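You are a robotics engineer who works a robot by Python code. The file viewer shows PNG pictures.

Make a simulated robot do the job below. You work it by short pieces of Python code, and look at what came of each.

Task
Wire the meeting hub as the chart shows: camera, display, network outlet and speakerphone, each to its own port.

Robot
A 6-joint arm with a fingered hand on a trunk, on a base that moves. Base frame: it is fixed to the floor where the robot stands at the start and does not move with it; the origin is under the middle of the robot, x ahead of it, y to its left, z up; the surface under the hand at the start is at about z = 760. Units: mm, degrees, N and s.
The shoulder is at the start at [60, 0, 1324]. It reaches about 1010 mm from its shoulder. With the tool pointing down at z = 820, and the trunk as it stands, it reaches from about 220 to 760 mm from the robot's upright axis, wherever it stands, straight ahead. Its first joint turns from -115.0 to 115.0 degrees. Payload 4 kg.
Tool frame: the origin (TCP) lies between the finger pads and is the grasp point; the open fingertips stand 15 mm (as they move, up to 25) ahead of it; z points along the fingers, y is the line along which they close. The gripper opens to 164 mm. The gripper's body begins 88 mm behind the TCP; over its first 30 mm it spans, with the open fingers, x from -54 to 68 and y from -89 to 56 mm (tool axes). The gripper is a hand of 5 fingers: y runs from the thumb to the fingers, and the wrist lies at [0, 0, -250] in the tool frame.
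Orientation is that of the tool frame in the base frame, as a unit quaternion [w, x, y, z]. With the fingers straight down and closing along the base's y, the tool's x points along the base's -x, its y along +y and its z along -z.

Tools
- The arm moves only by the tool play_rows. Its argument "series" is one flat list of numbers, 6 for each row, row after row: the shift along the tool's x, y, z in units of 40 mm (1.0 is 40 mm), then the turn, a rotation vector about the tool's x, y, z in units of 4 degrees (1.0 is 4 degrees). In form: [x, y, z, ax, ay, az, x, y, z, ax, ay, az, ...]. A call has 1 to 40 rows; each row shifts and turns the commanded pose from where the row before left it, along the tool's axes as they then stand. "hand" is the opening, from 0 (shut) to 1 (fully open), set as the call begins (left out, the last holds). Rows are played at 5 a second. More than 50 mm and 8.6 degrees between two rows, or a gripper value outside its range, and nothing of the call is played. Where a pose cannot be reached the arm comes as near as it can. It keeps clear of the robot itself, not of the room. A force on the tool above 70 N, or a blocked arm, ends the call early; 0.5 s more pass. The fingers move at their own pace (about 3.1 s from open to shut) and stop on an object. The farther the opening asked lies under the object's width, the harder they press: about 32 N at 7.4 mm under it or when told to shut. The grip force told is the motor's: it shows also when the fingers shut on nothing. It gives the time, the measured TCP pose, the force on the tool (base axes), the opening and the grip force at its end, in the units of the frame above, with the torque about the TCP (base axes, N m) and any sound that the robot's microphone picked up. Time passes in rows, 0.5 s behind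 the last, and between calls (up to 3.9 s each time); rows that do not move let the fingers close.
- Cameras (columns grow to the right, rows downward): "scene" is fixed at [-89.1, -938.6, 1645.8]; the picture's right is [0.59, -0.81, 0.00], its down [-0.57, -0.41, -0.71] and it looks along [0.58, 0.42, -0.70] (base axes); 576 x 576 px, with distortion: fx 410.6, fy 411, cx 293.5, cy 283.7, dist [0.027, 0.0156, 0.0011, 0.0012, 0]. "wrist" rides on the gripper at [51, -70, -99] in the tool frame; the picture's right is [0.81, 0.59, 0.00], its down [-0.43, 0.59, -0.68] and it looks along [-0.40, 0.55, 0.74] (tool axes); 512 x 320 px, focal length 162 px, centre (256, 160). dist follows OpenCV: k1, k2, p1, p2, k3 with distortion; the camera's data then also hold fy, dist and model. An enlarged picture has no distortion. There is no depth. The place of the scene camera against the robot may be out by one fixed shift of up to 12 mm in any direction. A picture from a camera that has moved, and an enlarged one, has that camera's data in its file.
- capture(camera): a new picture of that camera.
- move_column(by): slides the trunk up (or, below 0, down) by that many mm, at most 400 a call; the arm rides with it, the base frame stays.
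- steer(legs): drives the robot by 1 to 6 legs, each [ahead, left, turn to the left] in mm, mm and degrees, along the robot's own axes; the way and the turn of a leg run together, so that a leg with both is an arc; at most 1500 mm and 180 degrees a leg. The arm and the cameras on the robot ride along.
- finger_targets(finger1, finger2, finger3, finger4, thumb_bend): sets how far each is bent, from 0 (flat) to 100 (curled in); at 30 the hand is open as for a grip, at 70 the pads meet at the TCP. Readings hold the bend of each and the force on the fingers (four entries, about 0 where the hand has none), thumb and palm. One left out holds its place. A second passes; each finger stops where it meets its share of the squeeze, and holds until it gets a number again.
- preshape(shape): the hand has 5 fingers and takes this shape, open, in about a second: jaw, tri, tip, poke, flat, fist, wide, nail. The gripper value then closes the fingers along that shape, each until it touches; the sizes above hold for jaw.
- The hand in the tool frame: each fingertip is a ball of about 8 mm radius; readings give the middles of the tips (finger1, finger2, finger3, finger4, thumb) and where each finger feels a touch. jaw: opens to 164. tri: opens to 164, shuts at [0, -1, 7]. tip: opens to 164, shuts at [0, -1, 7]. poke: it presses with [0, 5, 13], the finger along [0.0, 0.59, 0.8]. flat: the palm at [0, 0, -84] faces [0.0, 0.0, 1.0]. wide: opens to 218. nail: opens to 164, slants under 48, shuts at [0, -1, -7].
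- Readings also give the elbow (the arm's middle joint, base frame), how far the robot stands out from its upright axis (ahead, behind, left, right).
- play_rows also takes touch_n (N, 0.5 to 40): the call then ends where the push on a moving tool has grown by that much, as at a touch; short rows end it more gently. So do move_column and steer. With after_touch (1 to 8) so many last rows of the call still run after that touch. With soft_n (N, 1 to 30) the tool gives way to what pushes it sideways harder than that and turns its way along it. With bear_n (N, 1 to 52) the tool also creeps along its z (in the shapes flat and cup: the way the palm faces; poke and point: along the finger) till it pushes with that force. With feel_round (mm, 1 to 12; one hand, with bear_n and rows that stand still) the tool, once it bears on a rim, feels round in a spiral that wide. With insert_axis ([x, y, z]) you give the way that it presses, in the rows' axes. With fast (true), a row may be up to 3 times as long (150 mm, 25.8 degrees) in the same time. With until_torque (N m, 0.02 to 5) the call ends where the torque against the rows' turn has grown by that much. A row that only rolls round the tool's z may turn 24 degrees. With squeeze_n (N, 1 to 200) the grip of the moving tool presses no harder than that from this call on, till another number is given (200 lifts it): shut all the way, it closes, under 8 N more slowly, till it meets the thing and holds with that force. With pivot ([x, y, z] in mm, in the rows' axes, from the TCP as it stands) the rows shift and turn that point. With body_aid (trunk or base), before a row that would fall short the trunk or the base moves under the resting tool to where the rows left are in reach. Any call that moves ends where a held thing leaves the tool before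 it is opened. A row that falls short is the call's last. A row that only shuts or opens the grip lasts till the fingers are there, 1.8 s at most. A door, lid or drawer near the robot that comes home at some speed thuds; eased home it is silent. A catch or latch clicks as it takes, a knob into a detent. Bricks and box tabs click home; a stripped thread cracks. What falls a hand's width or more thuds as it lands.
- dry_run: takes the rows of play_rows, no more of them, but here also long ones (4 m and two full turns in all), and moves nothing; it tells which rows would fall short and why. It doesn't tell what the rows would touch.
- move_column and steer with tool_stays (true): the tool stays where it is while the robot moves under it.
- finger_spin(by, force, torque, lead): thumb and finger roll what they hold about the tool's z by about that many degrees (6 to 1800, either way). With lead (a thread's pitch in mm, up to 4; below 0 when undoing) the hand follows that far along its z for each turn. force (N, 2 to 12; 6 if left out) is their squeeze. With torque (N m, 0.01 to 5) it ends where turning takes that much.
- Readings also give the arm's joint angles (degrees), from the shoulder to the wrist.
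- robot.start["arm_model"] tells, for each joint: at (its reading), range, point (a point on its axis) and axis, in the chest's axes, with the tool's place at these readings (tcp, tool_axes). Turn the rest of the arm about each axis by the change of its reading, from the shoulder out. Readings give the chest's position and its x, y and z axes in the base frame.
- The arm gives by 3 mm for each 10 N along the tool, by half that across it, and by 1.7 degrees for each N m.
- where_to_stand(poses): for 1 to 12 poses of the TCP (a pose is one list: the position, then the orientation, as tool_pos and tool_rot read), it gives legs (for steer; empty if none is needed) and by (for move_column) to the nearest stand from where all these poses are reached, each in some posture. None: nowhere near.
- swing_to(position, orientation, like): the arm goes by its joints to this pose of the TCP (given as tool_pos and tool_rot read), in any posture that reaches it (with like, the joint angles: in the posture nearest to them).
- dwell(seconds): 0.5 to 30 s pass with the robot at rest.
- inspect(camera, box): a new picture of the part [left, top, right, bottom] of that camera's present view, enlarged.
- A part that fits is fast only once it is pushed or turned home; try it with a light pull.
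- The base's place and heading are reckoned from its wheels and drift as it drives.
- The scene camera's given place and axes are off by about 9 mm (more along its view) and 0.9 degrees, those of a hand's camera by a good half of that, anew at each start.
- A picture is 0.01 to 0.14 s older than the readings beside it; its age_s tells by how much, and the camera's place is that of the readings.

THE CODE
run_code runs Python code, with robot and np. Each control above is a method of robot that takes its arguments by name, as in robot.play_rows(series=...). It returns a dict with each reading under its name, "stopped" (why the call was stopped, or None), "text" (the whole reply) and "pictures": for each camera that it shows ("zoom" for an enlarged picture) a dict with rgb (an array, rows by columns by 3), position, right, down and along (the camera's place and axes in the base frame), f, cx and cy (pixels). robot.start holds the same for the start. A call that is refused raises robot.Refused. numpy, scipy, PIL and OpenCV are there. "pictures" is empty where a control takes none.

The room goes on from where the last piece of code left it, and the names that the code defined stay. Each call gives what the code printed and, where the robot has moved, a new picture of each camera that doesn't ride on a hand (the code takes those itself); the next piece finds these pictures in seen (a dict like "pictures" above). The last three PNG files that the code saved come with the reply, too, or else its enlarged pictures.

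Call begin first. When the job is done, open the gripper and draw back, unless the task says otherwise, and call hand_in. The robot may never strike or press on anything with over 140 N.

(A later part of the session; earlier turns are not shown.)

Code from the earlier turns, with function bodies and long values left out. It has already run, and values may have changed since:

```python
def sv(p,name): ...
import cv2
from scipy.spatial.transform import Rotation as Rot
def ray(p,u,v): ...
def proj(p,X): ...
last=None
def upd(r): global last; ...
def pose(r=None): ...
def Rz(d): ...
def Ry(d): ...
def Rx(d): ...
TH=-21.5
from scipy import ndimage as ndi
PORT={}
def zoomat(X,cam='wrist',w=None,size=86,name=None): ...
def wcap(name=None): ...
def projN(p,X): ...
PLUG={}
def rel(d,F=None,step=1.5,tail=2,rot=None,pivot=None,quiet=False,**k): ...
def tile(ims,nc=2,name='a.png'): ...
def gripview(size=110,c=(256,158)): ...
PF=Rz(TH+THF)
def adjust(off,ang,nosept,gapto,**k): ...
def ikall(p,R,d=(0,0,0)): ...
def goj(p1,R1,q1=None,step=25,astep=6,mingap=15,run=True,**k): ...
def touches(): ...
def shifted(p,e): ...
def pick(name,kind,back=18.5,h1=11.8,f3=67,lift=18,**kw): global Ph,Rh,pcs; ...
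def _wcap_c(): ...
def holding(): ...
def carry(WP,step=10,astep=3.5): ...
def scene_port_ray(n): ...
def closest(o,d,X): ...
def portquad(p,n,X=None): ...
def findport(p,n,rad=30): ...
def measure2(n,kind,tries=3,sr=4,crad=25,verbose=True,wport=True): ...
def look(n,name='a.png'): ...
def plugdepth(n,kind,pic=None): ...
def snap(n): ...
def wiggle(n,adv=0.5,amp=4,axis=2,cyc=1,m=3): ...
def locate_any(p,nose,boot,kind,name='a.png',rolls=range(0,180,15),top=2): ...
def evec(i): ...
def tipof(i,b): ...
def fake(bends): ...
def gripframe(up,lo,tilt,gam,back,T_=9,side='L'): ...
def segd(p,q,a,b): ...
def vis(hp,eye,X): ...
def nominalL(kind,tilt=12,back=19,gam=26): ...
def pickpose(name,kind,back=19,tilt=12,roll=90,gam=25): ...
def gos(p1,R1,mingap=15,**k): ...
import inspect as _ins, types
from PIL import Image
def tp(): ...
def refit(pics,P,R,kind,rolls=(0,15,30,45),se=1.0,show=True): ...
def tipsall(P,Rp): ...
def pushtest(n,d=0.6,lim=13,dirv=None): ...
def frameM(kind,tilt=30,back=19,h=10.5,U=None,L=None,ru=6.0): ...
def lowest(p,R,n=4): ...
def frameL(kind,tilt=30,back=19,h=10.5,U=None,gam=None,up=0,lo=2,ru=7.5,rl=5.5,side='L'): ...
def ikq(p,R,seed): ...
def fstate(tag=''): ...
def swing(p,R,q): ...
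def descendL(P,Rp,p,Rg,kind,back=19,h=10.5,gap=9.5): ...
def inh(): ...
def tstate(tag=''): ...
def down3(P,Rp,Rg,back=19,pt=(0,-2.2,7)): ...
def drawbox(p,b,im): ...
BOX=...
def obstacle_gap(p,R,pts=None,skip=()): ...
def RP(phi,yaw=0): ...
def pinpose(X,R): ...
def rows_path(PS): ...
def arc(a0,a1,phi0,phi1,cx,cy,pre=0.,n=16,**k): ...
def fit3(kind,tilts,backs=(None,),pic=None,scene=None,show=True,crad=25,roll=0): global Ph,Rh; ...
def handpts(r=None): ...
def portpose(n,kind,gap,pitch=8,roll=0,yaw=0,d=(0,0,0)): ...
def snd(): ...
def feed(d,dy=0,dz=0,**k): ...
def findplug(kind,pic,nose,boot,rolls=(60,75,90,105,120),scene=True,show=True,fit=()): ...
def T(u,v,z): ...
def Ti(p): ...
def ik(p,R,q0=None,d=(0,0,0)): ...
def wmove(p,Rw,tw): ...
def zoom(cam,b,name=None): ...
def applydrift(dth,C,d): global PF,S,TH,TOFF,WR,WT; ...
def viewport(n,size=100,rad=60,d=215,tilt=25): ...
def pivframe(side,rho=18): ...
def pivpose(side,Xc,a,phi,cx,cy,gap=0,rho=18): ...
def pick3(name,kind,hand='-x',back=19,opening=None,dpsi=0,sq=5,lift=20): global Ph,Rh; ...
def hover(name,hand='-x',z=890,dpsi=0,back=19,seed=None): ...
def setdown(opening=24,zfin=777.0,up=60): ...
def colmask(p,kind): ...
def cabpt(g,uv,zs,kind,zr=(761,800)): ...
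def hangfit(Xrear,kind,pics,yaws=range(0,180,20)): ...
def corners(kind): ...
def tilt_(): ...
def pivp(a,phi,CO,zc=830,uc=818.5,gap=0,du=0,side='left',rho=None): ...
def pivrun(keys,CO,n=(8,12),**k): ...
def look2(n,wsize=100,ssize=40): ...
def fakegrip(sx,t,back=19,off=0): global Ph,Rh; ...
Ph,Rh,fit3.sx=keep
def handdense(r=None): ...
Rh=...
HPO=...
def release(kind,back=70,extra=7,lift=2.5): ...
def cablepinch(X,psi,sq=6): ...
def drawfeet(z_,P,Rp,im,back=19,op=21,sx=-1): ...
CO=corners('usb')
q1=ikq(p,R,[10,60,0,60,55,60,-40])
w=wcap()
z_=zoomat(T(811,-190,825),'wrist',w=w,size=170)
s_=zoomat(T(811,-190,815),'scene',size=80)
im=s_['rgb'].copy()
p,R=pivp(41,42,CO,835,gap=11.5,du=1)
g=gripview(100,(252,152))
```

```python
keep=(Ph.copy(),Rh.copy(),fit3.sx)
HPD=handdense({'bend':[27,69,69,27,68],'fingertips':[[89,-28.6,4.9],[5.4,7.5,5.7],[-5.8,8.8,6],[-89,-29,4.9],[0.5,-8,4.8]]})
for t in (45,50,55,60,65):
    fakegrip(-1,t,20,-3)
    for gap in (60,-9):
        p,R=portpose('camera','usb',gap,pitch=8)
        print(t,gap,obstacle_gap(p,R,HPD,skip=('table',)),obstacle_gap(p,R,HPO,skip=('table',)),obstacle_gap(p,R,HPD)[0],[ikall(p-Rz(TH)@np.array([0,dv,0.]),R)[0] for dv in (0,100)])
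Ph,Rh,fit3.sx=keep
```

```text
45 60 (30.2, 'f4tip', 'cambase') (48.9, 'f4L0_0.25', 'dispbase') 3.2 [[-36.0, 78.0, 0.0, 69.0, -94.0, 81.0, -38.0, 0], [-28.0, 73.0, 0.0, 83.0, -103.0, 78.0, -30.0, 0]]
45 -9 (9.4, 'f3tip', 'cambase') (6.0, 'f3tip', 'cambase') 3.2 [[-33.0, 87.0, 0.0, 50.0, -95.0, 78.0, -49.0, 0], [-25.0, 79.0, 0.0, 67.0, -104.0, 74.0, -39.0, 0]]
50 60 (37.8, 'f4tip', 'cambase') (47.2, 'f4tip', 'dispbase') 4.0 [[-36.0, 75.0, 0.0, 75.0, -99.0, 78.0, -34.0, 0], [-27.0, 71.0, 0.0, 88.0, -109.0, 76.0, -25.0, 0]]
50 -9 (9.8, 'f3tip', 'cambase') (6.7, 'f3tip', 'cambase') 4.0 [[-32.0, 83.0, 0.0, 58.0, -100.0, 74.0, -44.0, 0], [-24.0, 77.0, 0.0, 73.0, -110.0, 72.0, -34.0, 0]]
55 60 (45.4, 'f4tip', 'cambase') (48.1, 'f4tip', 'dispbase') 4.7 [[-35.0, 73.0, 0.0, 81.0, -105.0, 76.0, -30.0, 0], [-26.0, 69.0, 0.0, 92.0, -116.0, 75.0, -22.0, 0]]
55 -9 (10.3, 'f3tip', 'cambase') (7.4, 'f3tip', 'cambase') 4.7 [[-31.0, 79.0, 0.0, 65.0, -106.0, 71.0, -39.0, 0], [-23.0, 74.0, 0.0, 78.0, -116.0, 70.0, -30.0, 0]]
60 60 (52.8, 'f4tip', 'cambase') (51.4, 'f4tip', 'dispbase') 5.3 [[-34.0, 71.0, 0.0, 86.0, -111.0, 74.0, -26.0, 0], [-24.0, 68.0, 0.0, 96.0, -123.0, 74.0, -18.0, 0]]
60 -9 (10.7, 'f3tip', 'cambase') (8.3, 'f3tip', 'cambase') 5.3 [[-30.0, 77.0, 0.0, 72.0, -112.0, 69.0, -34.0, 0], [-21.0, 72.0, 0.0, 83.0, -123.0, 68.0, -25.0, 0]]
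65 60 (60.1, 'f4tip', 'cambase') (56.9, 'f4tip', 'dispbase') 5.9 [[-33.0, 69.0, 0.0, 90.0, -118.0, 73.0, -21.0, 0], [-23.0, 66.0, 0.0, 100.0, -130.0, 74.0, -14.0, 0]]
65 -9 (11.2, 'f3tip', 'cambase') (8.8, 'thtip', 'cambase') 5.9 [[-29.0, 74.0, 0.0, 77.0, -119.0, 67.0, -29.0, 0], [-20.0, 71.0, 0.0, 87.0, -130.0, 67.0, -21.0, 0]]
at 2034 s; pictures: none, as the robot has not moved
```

```python
pivrun([(58,10,828),(59,1,826)],CO,n=(5,),gap=7,du=1)
rel([0,6,0],PF,step=2,tail=0,quiet=True)
rel([-35,4,4],PF,step=5,tail=0,quiet=True)
p0,R0=pose(); p1=p0+PF@[-45,10,-20]; print(obstacle_gap(p1,R0,handdense()))
gos(p1,R0,mingap=10,step=10,quiet=True,tail=2)
fit3('usb',(50,57,65),(20,),pic=gripview(100,(252,152))); im1=fit3.im
for sq in (8,12,16,20):
    upd(robot.play_rows(series=[0]*6*4,hand=0,squeeze_n=sq))
tstate()
fit3('usb',(50,57,65),(20,),pic=gripview(100,(252,152))); tile([im1,fit3.im],2,'a.png')
```

```text
t 2036.6 pos [694.3, -450.3, 854.7] F [-0.03, 1.3, -0.13] T [0.02, 0.02, 0.01] stop None J [-5.3, 56.8, 0.0, 66.1, -1.3, 38.7, 6.2]
 tip w 5.6 gf 5.4 b [24.0, 68.0, 68.0, 23.0, 69.0] F [0.0, 3.6, 3.1, 0.1, 5.3] tips [7.2, 9.8, 6.8] [-7.8, 10.4, 6.7] [-0.2, -10.9, 7.4] touch [None, [5.0, 4.9, 6.9], [-2.7, 6.5, 7.8], None, [0.4, -4.6, 6.1]]
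(59.5, 'thtip', 'table')
[(37, 60), (29, 47), (19, 44)] tilt 57.6 ny -0.0 zt [0.05, -1.0, 0.03] pinch in plug [-19.8   4.9   0. ] Ph [-6.5  0.3 26.4]
 tip w 6.2 gf 14.7 b [27.0, 68.0, 68.0, 25.0, 69.0] F [0.0, 9.0, 9.5, 0.0, 13.6] tips [6.3, 8.8, 7.0] [-6.5, 10.5, 6.5] [-0.3, -9.8, 6.7] touch [None, [5.5, 4.5, 5.9], [-4.1, 6.1, 7.0], None, [0.7, -4.8, 6.4]]
[(53, 61), (30, 46), (26, 45)] tilt 58.0 ny 2.2 zt [-0.08, -1.0, -0.0] pinch in plug [-18.    3.9  -0. ] Ph [-6.2  0.8 24.3]
at 2045 s; pictures: scene, a.png
```

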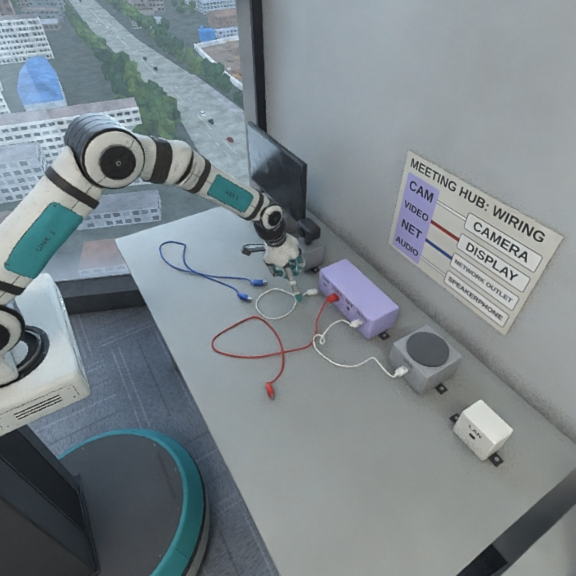

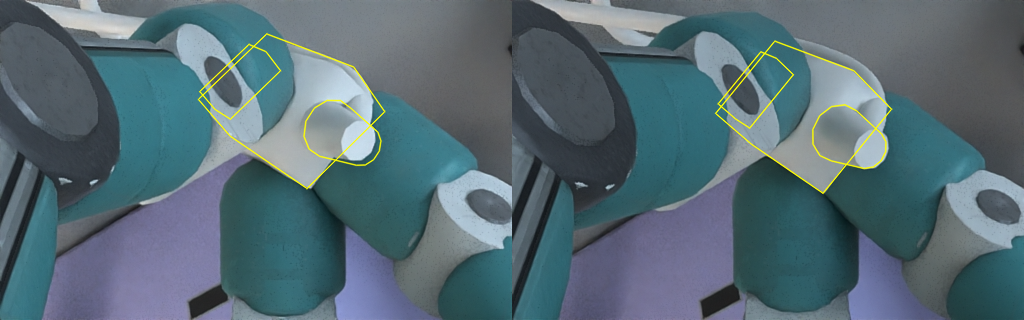

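```python
Ph=np.array([-6.4,0.3,25.5]); t_=np.radians(58); n=np.array([-np.cos(t_),0.0,np.sin(t_)]); zt=np.array([0,-1.,0]); Rh=np.array([n,np.cross(zt,n),zt]).T
rel([-20,0,65.],PF,step=10,tail=0,quiet=True)
p,R=portpose('camera','usb',75,pitch=8,d=(0,0,70))
q1=ikq(p,R,[-34,60,0,90,-110,74,-26]); print(q1)
goj(p,R,q1=q1)
tstate()
sv(zoomat(T(700,-80,820),'scene',size=150),'a.png')
```

```text
[ -35.4   61.     0.    93.3 -107.3   74.4  -28.9]
goj to [ -35.   61.    0.   93. -107.   74.  -29.] rows 29 gap (33.0, 'f1tip', 'table')
t 2053.4 pos [635.3, -306.5, 881.4] F [0.58, -0.41, 0.12] T [-0.02, -0.02, 0.0] stop None J [-35.4, 60.7, 0.0, 93.7, -107.5, 74.6, -28.6]
   err [0.1 0.4 0.8]
 tip w 6.1 gf 14.4 b [27.0, 68.0, 68.0, 25.0, 69.0] F [0.1, 9.4, 9.4, 0.1, 13.6] tips [6.3, 8.8, 7.0] [-6.5, 10.5, 6.5] [-0.3, -9.8, 6.7] touch [None, [3.7, 5.8, 5.9], [-2.8, 6.0, 6.8], None, [1.6, -5.0, 7.5]]
at 2053 s; pictures: scene, a.png
```

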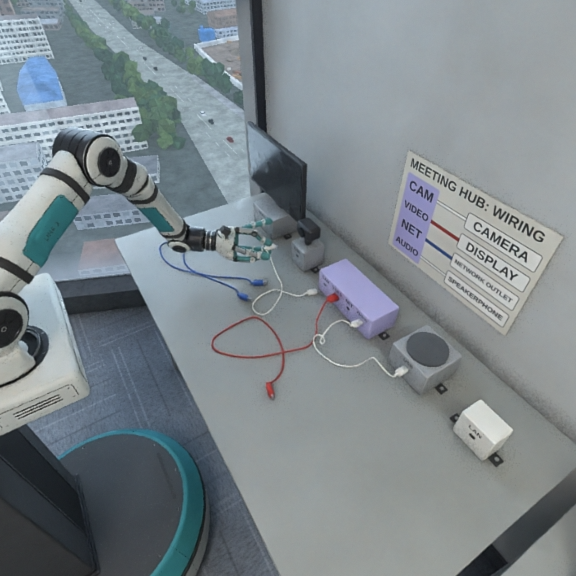

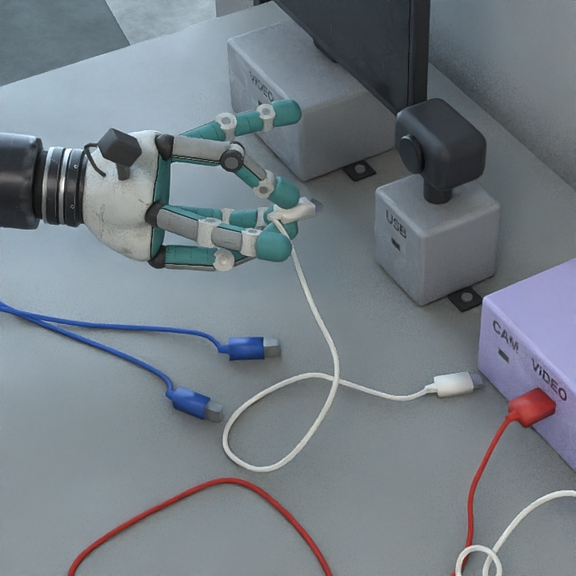

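```python
P,R=PLUG['b1']; segs=[P+R@[x,0,0] for x in (13,0,-14,-28,-37)]
def gapto(p,R,pts,hp=None,r=9):
    hp=hp or handdense(); return min((round(float(min(np.linalg.norm(p+R@q-s) for s in pts)-rad-r),1),k) for k,(q,rad) in hp.items())
for gap,dz in ((40,25),(22,10),(12,0),(-9,0)):
    p,R=portpose('camera','usb',gap,pitch=8,d=(0,0,dz)); print(gap,gapto(p,R,segs),obstacle_gap(p,R,handdense()))
p,R=portpose('camera','usb',35,pitch=8,d=(0,0,25)); gos(p,R,mingap=8,step=12,quiet=True)
p,R=portpose('camera','usb',12,pitch=8); gos(p,R,mingap=3,step=4,touch_n=5,tail=3)
off,ang,npt=measure2('camera','usb',tries=5,sr=4,crad=20)
```

```text
40 (26.5, 'f2pip') (29.7, 'f3pip', 'table')
22 (23.3, 'f2mcp') (14.7, 'f3pip', 'table')
12 (23.2, 'f2mcp') (4.7, 'f3pip', 'table')
-9 (35.0, 'palm30') (4.7, 'f3pip', 'table')
t 2057.9 pos [693.4, -330.1, 812.2] F [0.04, 0.0, -0.21] T [-0.02, 0.01, -0.03] stop None J [-31.8, 75.5, 0.0, 74.3, -109.5, 71.5, -32.6]
   err [-0.3  0.1  1.6] [-0.2 -0.1  0. ]
fit (139, 129) ypr [ 0.7  8.1 -7.2] change [-7.3  0.2  0.9] touch in plug [array([-19.5,   1.3,  -6.4]), array([-14.8,   7.2,  -6.7]), array([-17. ,   2.6,   3.9])] tool z in plug [ 84. -54.  -7.] ff [0.0, 9.3, 9.4, 0.1, 13.6, 0.1]
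nose-port [-8.7 -0.9  3.7] resid [1.28, 1.28] | kin [-15.2   1.7   2.2] | roll,pitch,yaw [-7.3  8.   1.5]
at 2058 s; pictures: scene, a.png
```

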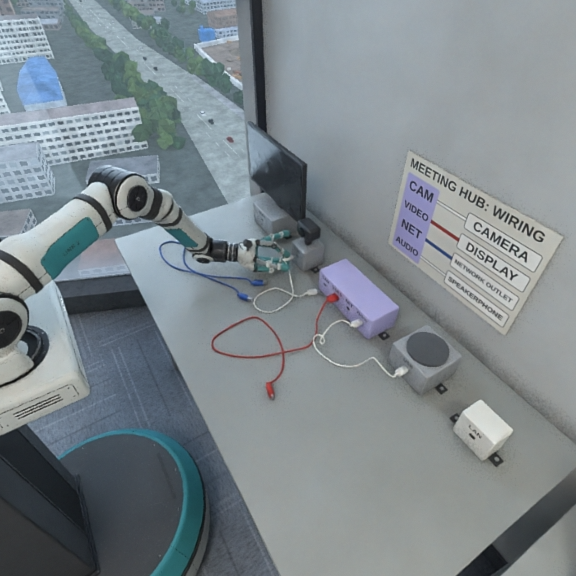

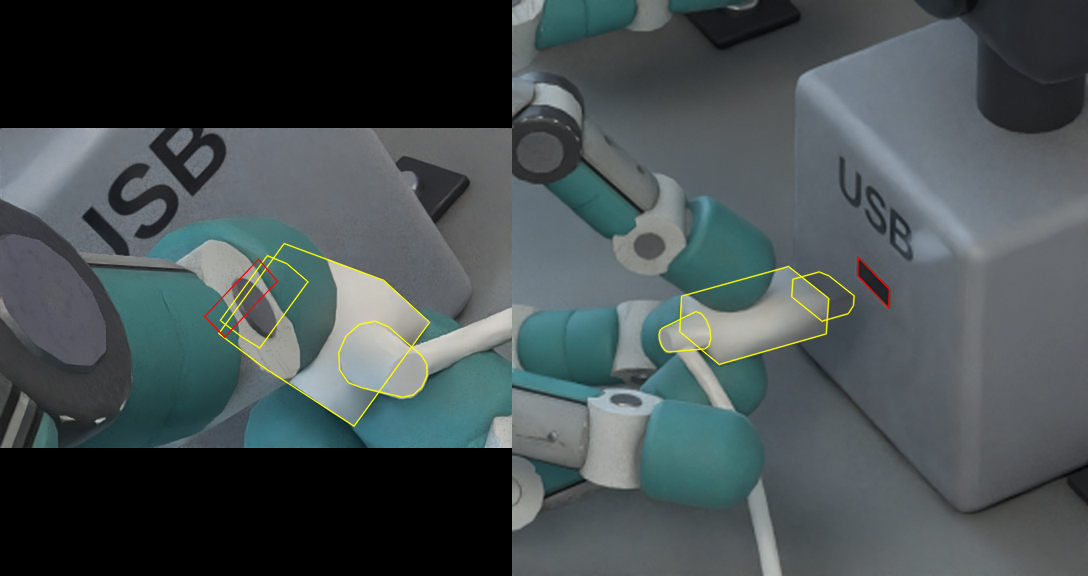

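```python
adjust(np.array([-12,0,0.5]),np.array([-6,2,1.0]),npt,12,touch_n=5)
print(np.degrees(np.arcsin(-pose()[1][2,2])),obstacle_gap(*pose(),handdense()))
pA=pose()[0]
rel([-2,24,4],PF,step=4,tail=3,quiet=True)
w=wcap(); c=proj(w,PORT['camera']); g=gripview(110,(int(c[0]),int(c[1])+10)); im=g['rgb'].copy()
cv2.polylines(im,[np.round((portquad(g,'camera',PORT['camera'])-.5)*16).astype(np.int32)],True,(255,0,0),1,cv2.LINE_AA,4); Image.fromarray(im).save('a.png')
```

```text
t 2059.3 pos [694.6, -330.1, 809.5] F [0.32, -0.04, -0.39] T [0.0, -0.01, -0.01] stop None J [-31.8, 74.7, 0.0, 74.7, -108.4, 70.0, -27.2]
8.301090497040766 (5.9, 'f2pip', 'table')
at 2061 s; pictures: scene, a.png
```

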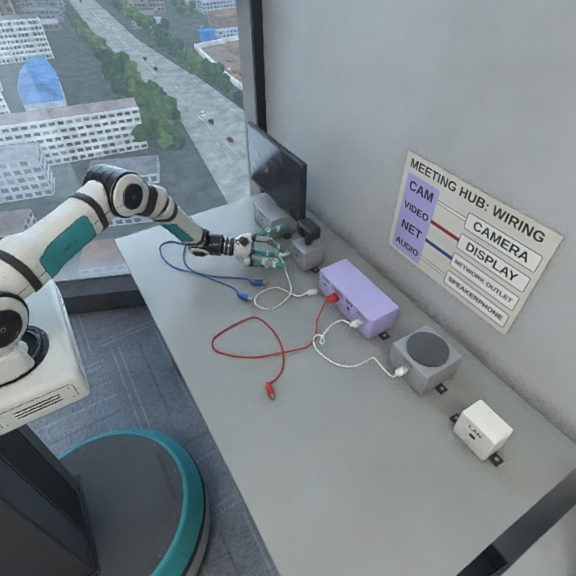

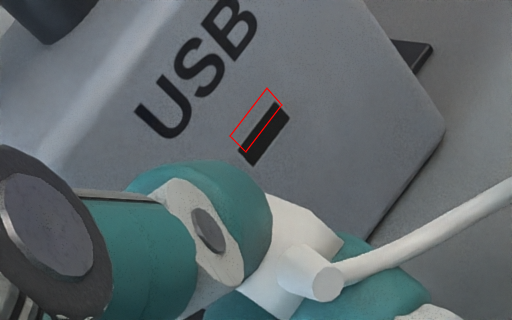

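```python
def ortho(p,X,ys,zs):
    Y,Z=np.meshgrid(ys,zs); W=X+Y.reshape(-1,1)*PF[:,1]+Z.reshape(-1,1)*PF[:,2]; U=projN(p,W)-.5
    im=p['rgb'].astype(np.float32); ch=[ndi.map_coordinates(im[...,c],[U[:,1],U[:,0]],order=1,cval=-1).reshape(Y.shape) for c in range(3)]
    o=np.stack(ch,-1); return o
def setanchor(n,size=150):
    w=wcap(); c=proj(w,PORT[n]+[0,0,10]); g=gripview(size,(int(c[0]),int(c[1]))); uv,Q=findport(g,n)
    o,d=ray(g,*uv); X=o+d*((PORT[n]-o)@PF[:,0])/(d@PF[:,0])
    ANCH[n]=ortho(g,X,np.arange(22,-22,-.25),np.arange(26,5,-.25)); print('port seen at',PF.T@(X-PORT[n])); return g,Q
def anchorport(n,size=150):
    w=wcap(); c=proj(w,PORT[n]+[0,0,10]); g=gripview(size,(int(c[0]),int(c[1])))
    A=ANCH[n]; B=ortho(g,PORT[n],np.arange(30,-30,-.25),np.arange(34,-3,-.25))
    def dark(I):
        L=I.mean(-1); ok=(I.min(-1)>=0)&(I[...,1]-I[...,0]<15); return np.where(ok,np.clip(1-L/np.percentile(L[ok],75),0,1),0).astype(np.float32),ok.astype(np.float32)
    a,ma=dark(A); b,mb=dark(B); a=cv2.GaussianBlur(a,(0,0),1); b=cv2.GaussianBlur(b,(0,0),1)
    cc=lambda x,y: cv2.matchTemplate(x,y,cv2.TM_CCORR)
    sc=cc(b,a)/np.sqrt(cc(b*b,ma)*cc(mb,a*a)+1e-6); i,j=np.unravel_index(np.argmax(sc),sc.shape)
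    X=PORT[n]+PF@[0,8-j*.25,8-i*.25]; print('anchor',round(float(sc[i,j]),2),PF.T@(X-PORT[n])); anchorport.dbg=(A,B); return g,X
ANCH={}
src=_ins.getsource(measure2).replace('def measure2(n,kind,tries=3,sr=4,crad=25,verbose=True,wport=True):','def measure3(n,kind,tries=3,sr=4,crad=25,verbose=True,wport=True):')
src=src.replace("uv,Q=findport(g,n); rays[0]=ray(g,*uv)","_g,Xa=anchorport(n); Q=portquad(g,n,Xa); rays[0]=ray(g,*proj(g,Xa))").replace('measure2.pics','measure3.pics')
exec(src)
ga,Q=setanchor('camera')
off,ang,npt=measure2('camera','usb',tries=5,sr=4,crad=20)
Image.fromarray(np.clip(ANCH['camera'],0,255).astype(np.uint8)).save('b.png')
```

```text
port seen at [ 0.   0.8 -3.7]
fit (105, 85) ypr [ 1.   2.6 -1.1] change [ 0.2 -3.7  0.4] touch in plug [array([-20.9,   1.7,  -6.2]), array([-15.4,   7.4,  -6.5]), array([-16.9,   2.7,   3.7])] tool z in plug [ 83. -55. -12.] ff [0.0, 9.2, 9.3, 0.0, 13.5, 0.0]
nose-port [-17.5  23.9   9.7] resid [1.74, 1.74] | kin [-15.7  25.7   6.7] | roll,pitch,yaw [-1.1  2.6  1.3]
at 2061 s; pictures: a.png, b.png
```

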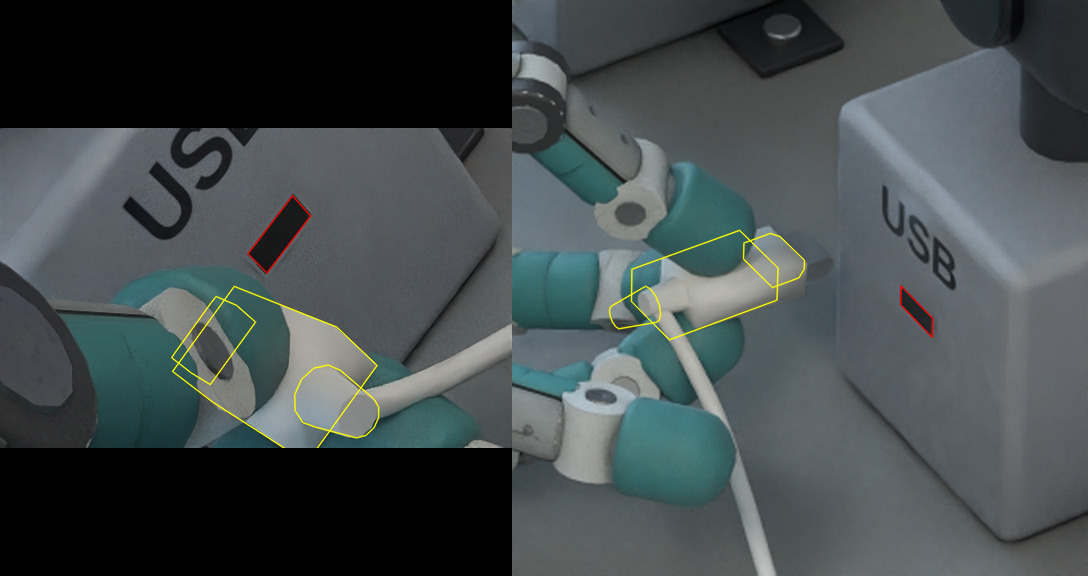

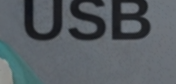

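```python
uv,Q=findport(ga,'camera'); o,d=ray(ga,*uv); X=o+d*(805.6-o[2])/d[2]; print(PF.T@(X-PORT['camera']),PF.T@d)
os_,ds=scene_port_ray('camera'); print(PF.T@(closest(os_,ds,PORT['camera'])-PORT['camera']),PF.T@ds)
```

```text
[-6.1  2.4  0. ] [ 0.8 -0.2 -0.5]
[ 0.2 -0.6 -0.4] [ 0.4  0.6 -0.6]
at 2061 s; pictures: none, as the robot has not moved
```

```python
applydrift(0,PORT['camera'].copy(),PF@np.array([-5,2.2,0.]))
BOX['hub']=(811,910,-421.3,-184.7,760.8,841)
ga,Q=setanchor('camera')
Ph=np.array([-6.4,0.3,25.0]); t_=np.radians(58); n=np.array([-np.cos(t_),0.0,np.sin(t_)]); zt=np.array([0,-1.,0]); Rh=np.array([n,np.cross(zt,n),zt]).T@Rx(-6)
p0,R0=pose(); offk=PF.T@(p0+R0@(Ph+Rh@[9,0,0])-PORT['camera']); print(offk,np.degrees(Rot.from_matrix(PF.T@R0@Rh).as_rotvec()))
rel([-8-offk[0],-offk[1],-offk[2]],PF,step=3,tail=3,touch_n=4)
off,ang,npt=measure3('camera','usb',tries=5,sr=3,crad=14)
```

```text
port seen at [-0.  -0.1 -0.6]
[-9.5 22.6  3.1] [ 0.   6.1 -0.3]
t 2063.8 pos [694.5, -328.1, 809.8] F [0.17, 0.06, -0.07] T [0.01, 0.0, 0.02] stop None J [-31.8, 74.7, 0.0, 74.7, -108.3, 70.0, -27.3]
fit (144, 132) ypr [ 0.5  6.5 -1.5] change [-1.4  0.2  0.9] touch in plug [array([-19.4,   1.7,  -6.5]), array([-14.6,   6.9,  -6.3]), array([-17.3,   2.3,   3.3])] tool z in plug [ 84. -54.  -7.] ff [0.0, 9.3, 9.3, 0.0, 13.4, 0.0]
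anchor 0.89 [-0.  -0.2  1.5]
nose-port [-9.   0.3  1.7] resid [0.09, 0.09] | kin [-10.6   0.1   4.1] | roll,pitch,yaw [-1.5  6.5  0.9]
at 2064 s; pictures: scene, a.png
```

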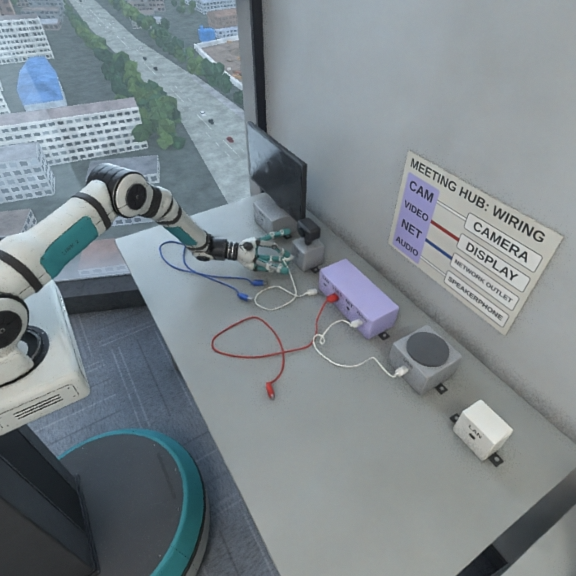

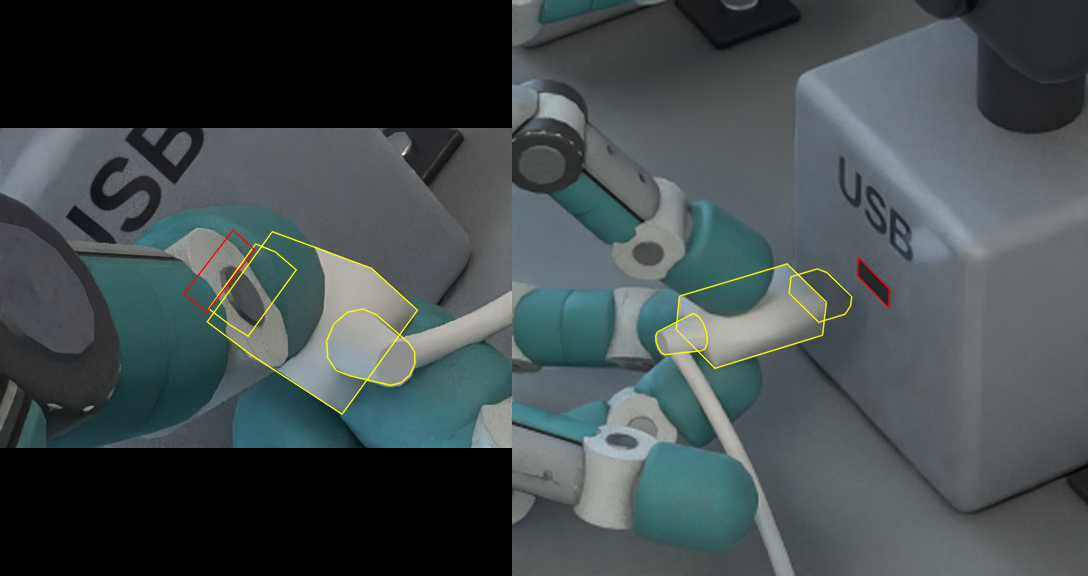

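```python
a_=ang-[0,6,0]; a_[0]*=0.7
adjust(off,a_,npt,2.5,touch_n=5)
off,ang,npt=measure3('camera','usb',tries=5,sr=3,crad=14)
print(obstacle_gap(*pose(),handdense()))
```

```text
t 2065.4 pos [700.0, -332.3, 810.1] F [0.15, 0.08, -0.65] T [0.01, 0.02, -0.01] stop None J [-31.7, 75.8, 0.0, 72.1, -107.1, 69.9, -27.8]
fit (143, 129) ypr [-0.6  6.  -0.4] change [ 0.   0.1 -0.1] touch in plug [array([-19.6,   1.3,  -6.8]), array([-14.7,   7.3,  -6.9]), array([-16.6,   2.8,   3.9])] tool z in plug [ 84. -54.  -6.] ff [0.0, 9.2, 9.3, 0.0, 13.5, 0.0]
anchor 0.89 [0.  0.  0.2]
nose-port [-2.5  0.1  0.5] resid [0.04, 0.04] | kin [-3.2  0.1  1.2] | roll,pitch,yaw [-0.4  6.  -0.3]
(6.1, 'f2pip', 'table')
at 2065 s; pictures: scene, a.png
```

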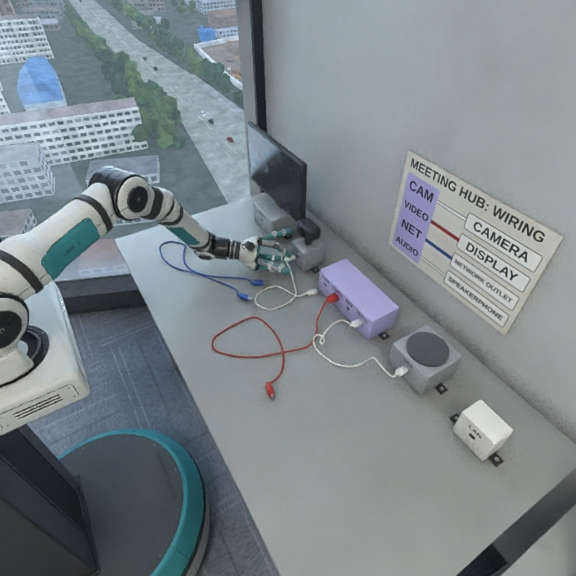

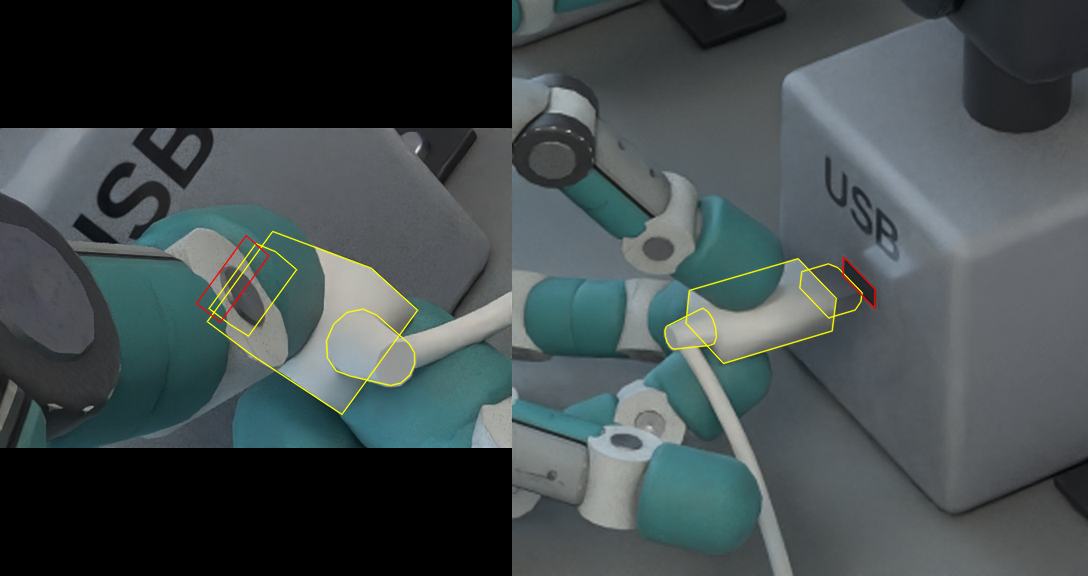

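```python
rel([1,0,-0.4],PF,rot=PF@Ry(-1.5)@PF.T,pivot=npt,step=1,tail=2,quiet=True)
feed.p0=pose()[0]
for i in range(10):
    F=feed(1)
    if np.linalg.norm(F)>5.5 or snd(): break
look2('camera'); tstate()
```

```text
pos [ 0.8  0.6 -0.2] F [-0.   0.   0.3] Tq [0.01, -0.05, -0.01] ff [0.0, 9.3, 9.3, 0.0, 13.5, 0.1] th [-0.3, -9.8, 6.7] []
pos [ 1.3 -0.5 -0.6] F [-0.2  0.2 -0.8] Tq [0.01, 0.01, 0.01] ff [0.0, 9.4, 9.6, 0.1, 13.1, 0.0] th [-0.3, -9.8, 6.7] []
pos [ 2.   0.7 -0.1] F [-1.3  0.3  0.1] Tq [0.01, 0.04, -0.03] ff [0.0, 9.7, 9.6, 0.0, 14.0, 0.0] th [-0.3, -9.8, 6.7] []
pos [ 3.1  2.4 -0.5] F [-2.5  0.  -0.2] Tq [0.02, 0.02, -0.04] ff [0.0, 13.9, 13.5, 0.1, 19.7, 0.1] th [0.0, -8.8, 6.3] []
pos [ 3.4  2.3 -0.7] F [-3.1  0.7  0.4] Tq [-0.02, 0.0, -0.02] ff [0.1, 13.9, 13.6, 0.1, 20.2, 0.0] th [0.0, -8.8, 6.3] []
pos [ 4.4 -0.1 -0.8] F [-3.8  0.5  1.1] Tq [0.01, -0.03, 0.0] ff [0.0, 14.1, 13.5, 0.1, 20.7, 0.0] th [0.0, -8.8, 6.3] []
pos [ 5.2  1.  -1.8] F [-6.   0.4  1.1] Tq [0.01, 0.01, -0.04] ff [0.1, 14.4, 13.5, 0.0, 21.1, 0.0] th [0.0, -8.8, 6.3] []
 tip w 6.2 gf 20.1 b [27.0, 69.0, 69.0, 25.0, 69.0] F [0.1, 14.4, 13.5, 0.0, 21.1] tips [6.9, 9.7, 7.1] [-6.5, 10.5, 6.5] [0.0, -8.8, 6.3] touch [None, [4.4, 4.3, 6.0], [-1.7, 5.9, 6.1], None, [1.2, -3.2, 5.8]]
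at 2077 s; pictures: scene, a.png
```

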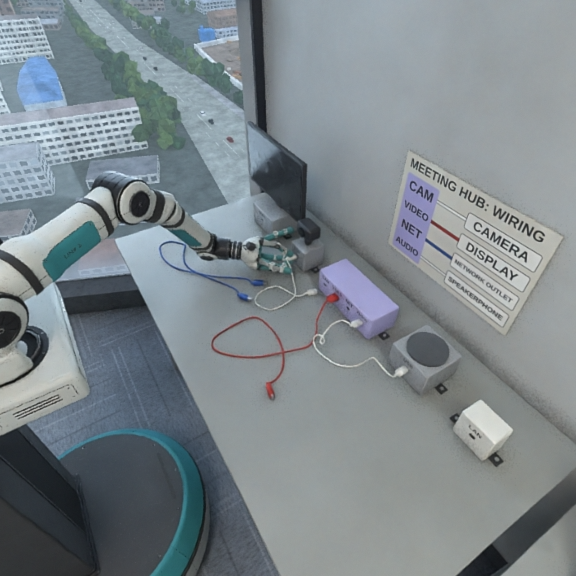

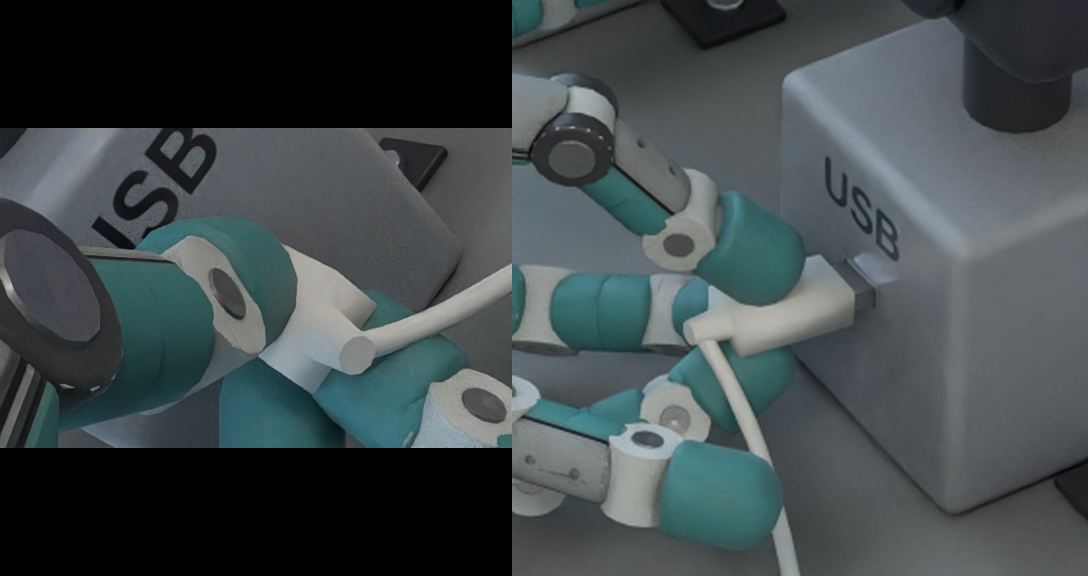

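```python
for i in range(8):
    F=feed(1)
    if np.linalg.norm(F)>13.5 or snd(): break
look2('camera'); tstate()
```

```text
pos [ 5.2  1.  -1.8] F [-6.   0.7  1.2] Tq [-0.04, -0.04, -0.03] ff [0.1, 14.4, 13.6, 0.0, 21.1, 0.1] th [0.0, -8.8, 6.3] []
pos [6.5 0.2 0.4] F [-9.5  1.3  1.1] Tq [0.02, -0.0, -0.05] ff [0.1, 15.0, 14.2, 0.1, 21.9, 0.1] th [0.0, -8.8, 6.3] []
pos [ 6.   1.4 -0.4] F [-11.1   1.5   1. ] Tq [0.03, 0.01, -0.09] ff [0.0, 15.4, 14.5, 0.0, 22.2, 0.0] th [0.0, -8.8, 6.3] []
pos [ 6.4  1.6 -0.6] F [-11.4   1.7   1.1] Tq [0.02, -0.0, -0.07] ff [0.0, 15.5, 14.3, 0.0, 22.4, 0.0] th [0.0, -8.8, 6.3] []
pos [ 8.7  1.6 -1. ] F [-13.4   2.2   1.2] Tq [0.07, 0.01, -0.1] ff [0.0, 15.7, 14.7, 0.0, 23.0, 0.1] th [0.0, -8.8, 6.3] []
 tip w 6.8 gf 19.9 b [27.0, 69.0, 69.0, 25.0, 69.0] F [0.0, 15.7, 14.7, 0.0, 23.0] tips [6.9, 9.7, 7.1] [-4.8, 10.3, 5.8] [0.0, -8.8, 6.3] touch [None, [5.5, 4.7, 5.4], [-2.3, 6.1, 6.8], None, [1.3, -4.2, 5.5]]
at 2084 s; pictures: scene, a.png
```

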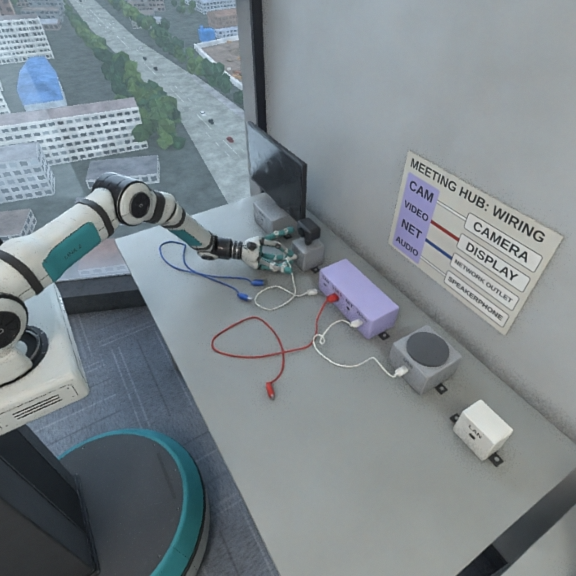

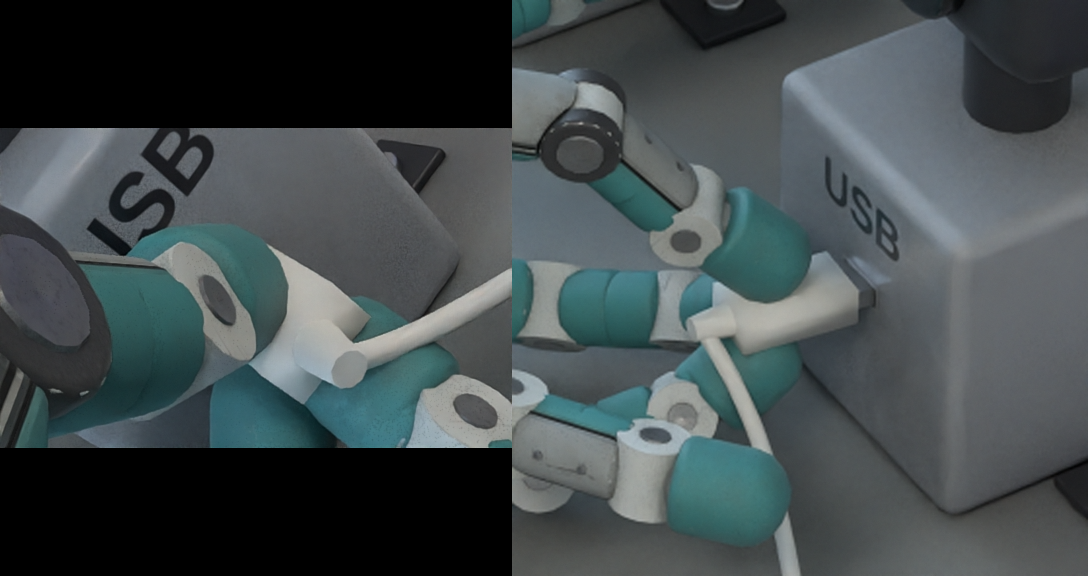

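```python
for i in range(4):
    F=feed(1)
    if np.linalg.norm(F)>16.5 or snd(): break
look2('camera'); tstate()
```

```text
pos [ 9.   1.8 -1.1] F [-14.1   2.4   1.3] Tq [0.01, -0.07, -0.1] ff [0.1, 15.9, 14.9, 0.0, 23.0, 0.1] th [0.0, -8.8, 6.3] []
pos [ 7.9  2.9 -1. ] F [-16.1   2.2   1.4] Tq [0.01, -0.03, -0.13] ff [0.0, 16.1, 14.6, 0.1, 23.7, 0.0] th [0.0, -8.8, 6.3] []
pos [10.6  1.5 -1.4] F [-15.9   1.9   2. ] Tq [-0.01, -0.06, -0.07] ff [0.0, 15.9, 14.7, 0.0, 23.9, 0.0] th [0.0, -8.8, 6.3] []
pos [11.   1.7 -1.1] F [-16.7   1.7   1.2] Tq [0.07, -0.04, -0.11] ff [0.0, 16.2, 15.0, 0.0, 23.3, 0.1] th [0.0, -8.8, 6.3] []
 tip w 6.9 gf 19.7 b [27.0, 69.0, 69.0, 25.0, 69.0] F [0.0, 16.2, 15.0, 0.0, 23.3] tips [6.9, 9.7, 7.1] [-4.8, 10.3, 5.8] [0.0, -8.8, 6.3] touch [None, [5.1, 5.7, 7.1], [-2.1, 5.7, 6.9], None, [0.3, -3.8, 5.9]]
at 2090 s; pictures: scene, a.png
```

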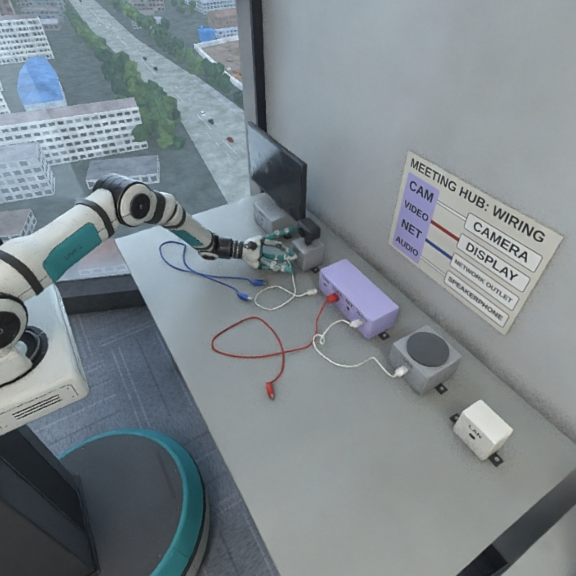

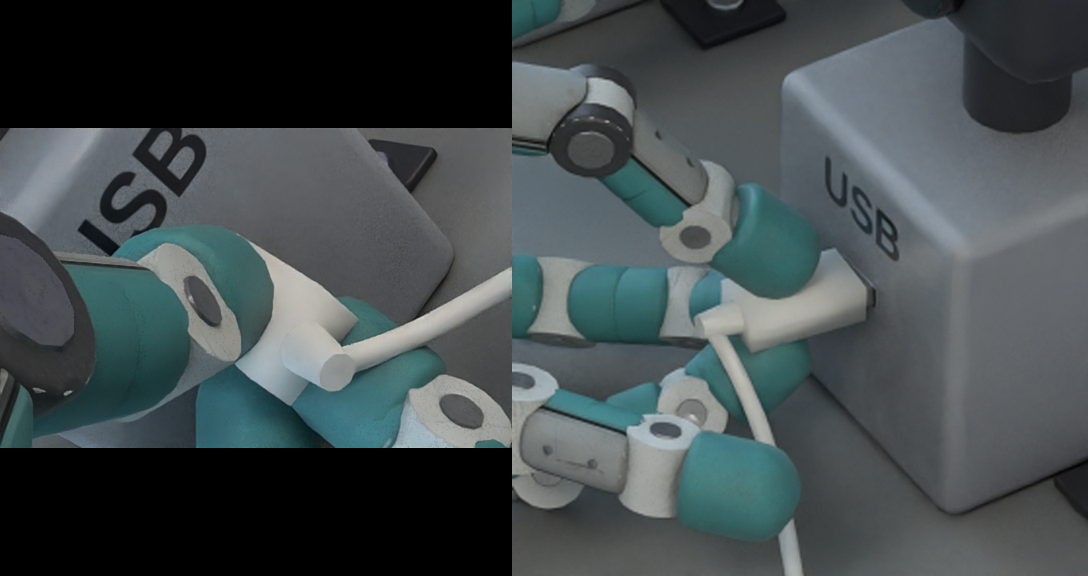

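```python
for i in range(4):
    F=feed(1,0,-0.15)
    if np.linalg.norm(F)>20 or snd(): break
look2('camera'); tstate()
```

```text
pos [ 9.9  2.9 -0.9] F [-19.1   1.5   2.5] Tq [0.04, -0.06, -0.12] ff [0.0, 16.3, 14.9, 0.1, 24.7, 0.0] th [0.0, -8.8, 6.3] []
pos [10.1  2.8 -0.9] F [-18.9   1.5   2.4] Tq [0.05, -0.07, -0.1] ff [0.0, 16.3, 15.0, 0.0, 24.7, 0.1] th [0.0, -8.8, 6.3] []
pos [12.2  1.6 -1.1] F [-19.3   1.    2.5] Tq [0.01, -0.05, -0.1] ff [0.0, 15.9, 15.1, 0.0, 25.0, 0.1] th [-0.3, -9.3, 5.3] ['heard: snap']
 tip w 7.1 gf 19.9 b [27.0, 68.0, 69.0, 25.0, 68.0] F [0.0, 15.9, 15.1, 0.0, 25.0] tips [6.9, 9.7, 7.1] [-4.8, 10.3, 5.8] [-0.3, -9.3, 5.3] touch [None, [5.1, 6.6, 6.3], [-1.9, 6.2, 7.3], None, [0.6, -3.7, 6.1]]
at 2095 s; pictures: scene, a.png
```

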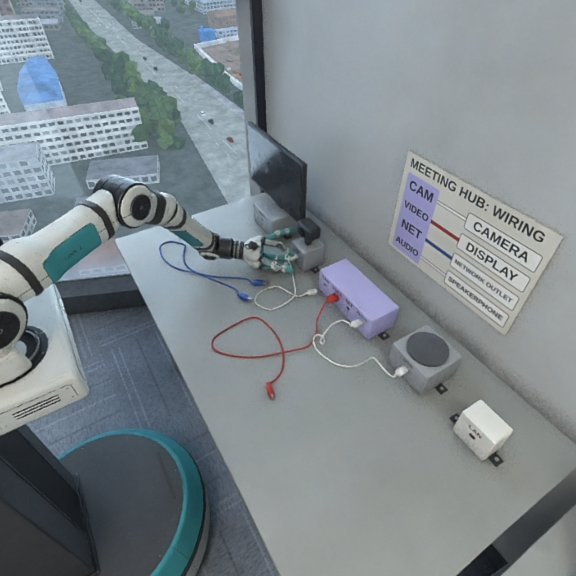

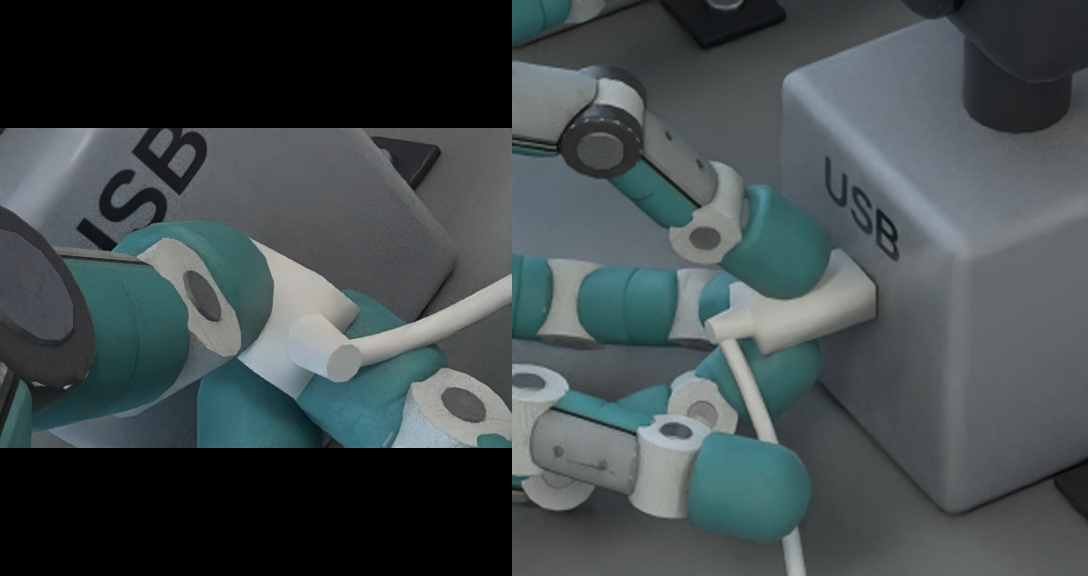

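```python
F=feed(-4,0.3,0.3); F=feed(-3,0,0)
for i in range(7):
    if F[0]>2.5: break
    F=feed(-1,0,0)
feed(F[0]/2.5,F[1]/2.5,F[2]/2.5)
p0,R0=pose()
for s,dz in ((0,0),(22,0),(45,8),(60,25)):
    p=p0-R0[:,2]*s+[0,0,dz]; print(s,obstacle_gap(p,R0,HPO,skip=('table',)),obstacle_gap(p,R0,HPO),gapto(p,R0,segs,HPO))
look2('camera')
```

```text
pos [11.7  1.4 -0.8] F [-10.8  -0.2   0.8] Tq [0.0, -0.06, 0.0] ff [0.1, 15.2, 15.1, 0.0, 22.3, 0.0] th [-0.3, -9.3, 5.3] []
pos [11.7 -0.1 -1.2] F [-4.8  0.  -0.4] Tq [0.06, 0.0, -0.03] ff [0.0, 14.7, 14.7, 0.0, 20.6, 0.1] th [-0.3, -9.3, 5.3] []
pos [11.4 -0.1 -1. ] F [-2.6 -0.7 -1.4] Tq [0.03, 0.03, -0.03] ff [0.1, 14.4, 14.7, 0.0, 19.4, 0.0] th [-0.3, -9.3, 5.3] []
pos [11.2  0.  -0.7] F [ 0.3 -1.3 -2.1] Tq [0.05, 0.03, 0.0] ff [0.0, 14.0, 14.3, 0.2, 18.5, 0.1] th [-0.3, -9.3, 5.3] []
pos [10.6  0.8  0.4] F [ 2.6  0.2 -1.4] Tq [0.02, -0.02, 0.0] ff [0.1, 13.1, 14.4, 0.2, 18.5, 0.0] th [-0.2, -8.9, 6.1] []
pos [10.1  1.9 -0.8] F [ 1.   0.  -0.3] Tq [-0.01, 0.02, 0.02] ff [0.0, 9.6, 9.2, 0.1, 13.4, 0.0] th [-0.2, -8.9, 6.1] []
0 (3.1, 'f3tip', 'cambase') (-2.1, 'f2pip', 'table') (34.4, 'palm30')
22 (21.4, 'f3tip', 'cambase') (0.6, 'f2pip', 'table') (33.3, 'palm30')
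45 (23.6, 'f4L0_0.25', 'dispbase') (11.5, 'f2pip', 'table') (40.2, 'f2L2_0.5')
60 (39.4, 'f4tip', 'dispbase') (30.4, 'f2pip', 'table') (45.9, 'f2pip')
at 2106 s; pictures: scene, a.png
```

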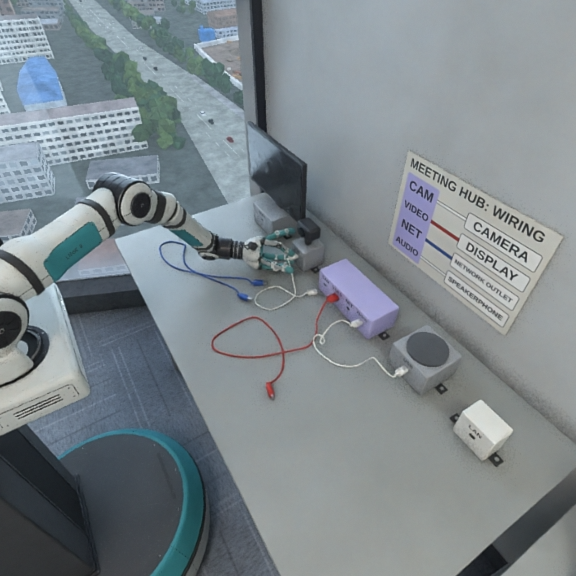

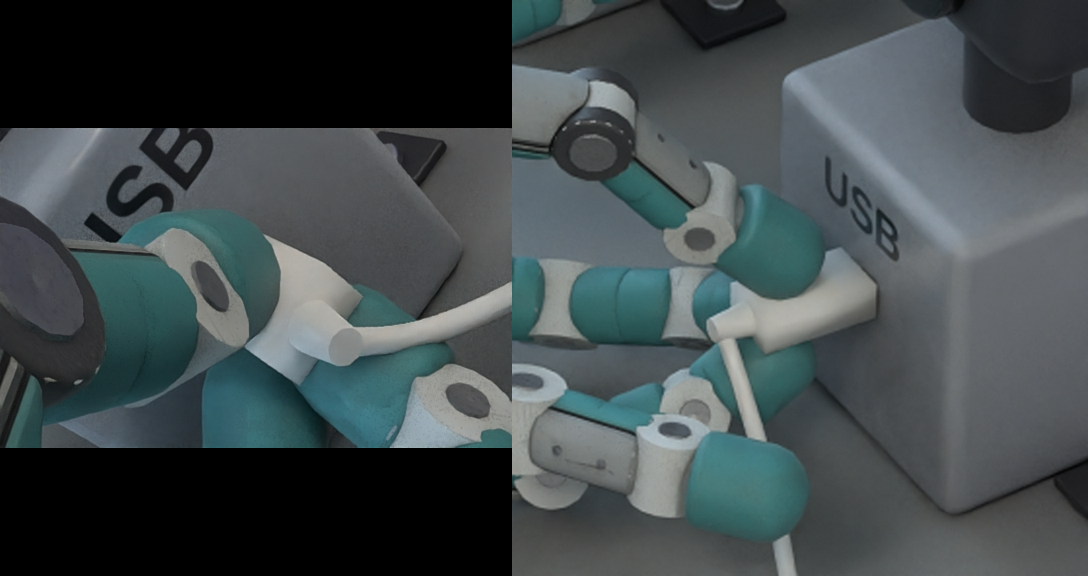

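```python
release('usb',back=55)
if not last['stopped']:
    sv(zoomat(T(740,-70,800),'scene',size=110),'b.png')
    rel([-15,10,80],PF,step=10,tail=1,touch_n=5)
sv(zoomat(T(700,-110,790),'scene',size=150),'a.png')
```

```text
open tip w 18.3 gf 0.0 b [0.0, 66.0, 66.0, 0.0, 66.0] F [0.1, 0.1, 0.1, 0.1, 0.0] tips [9.9, 12.8, 5.5] [-8.7, 12.7, 6.3] [-0.5, -15.3, 6.5] touch [None, None, None, None, None]
[0.8, 1.1, -0.5] [0.0, 0.02, 0.02]
t 2110.0 pos [701.0, -316.7, 810.2] F [-0.5, 0.1, 0.0] T [0.03, -0.01, 0.0] stop None J [-32.9, 75.2, 0.0, 72.1, -105.3, 69.4, -28.0]
t 2111.8 pos [682.1, -291.1, 824.2] F [-0.7, -0.4, -0.3] T [-0.02, 0.01, 0.01] stop None J [-35.8, 71.9, 0.0, 77.0, -103.2, 71.3, -26.8]
t 2115.4 pos [671.5, -276.2, 902.8] F [0.0, 0.7, 0.5] T [-0.02, -0.01, 0.03] stop None J [-37.4, 60.4, 0.0, 85.8, -100.9, 71.5, -29.8]
at 2115 s; pictures: scene, b.png, a.png
```

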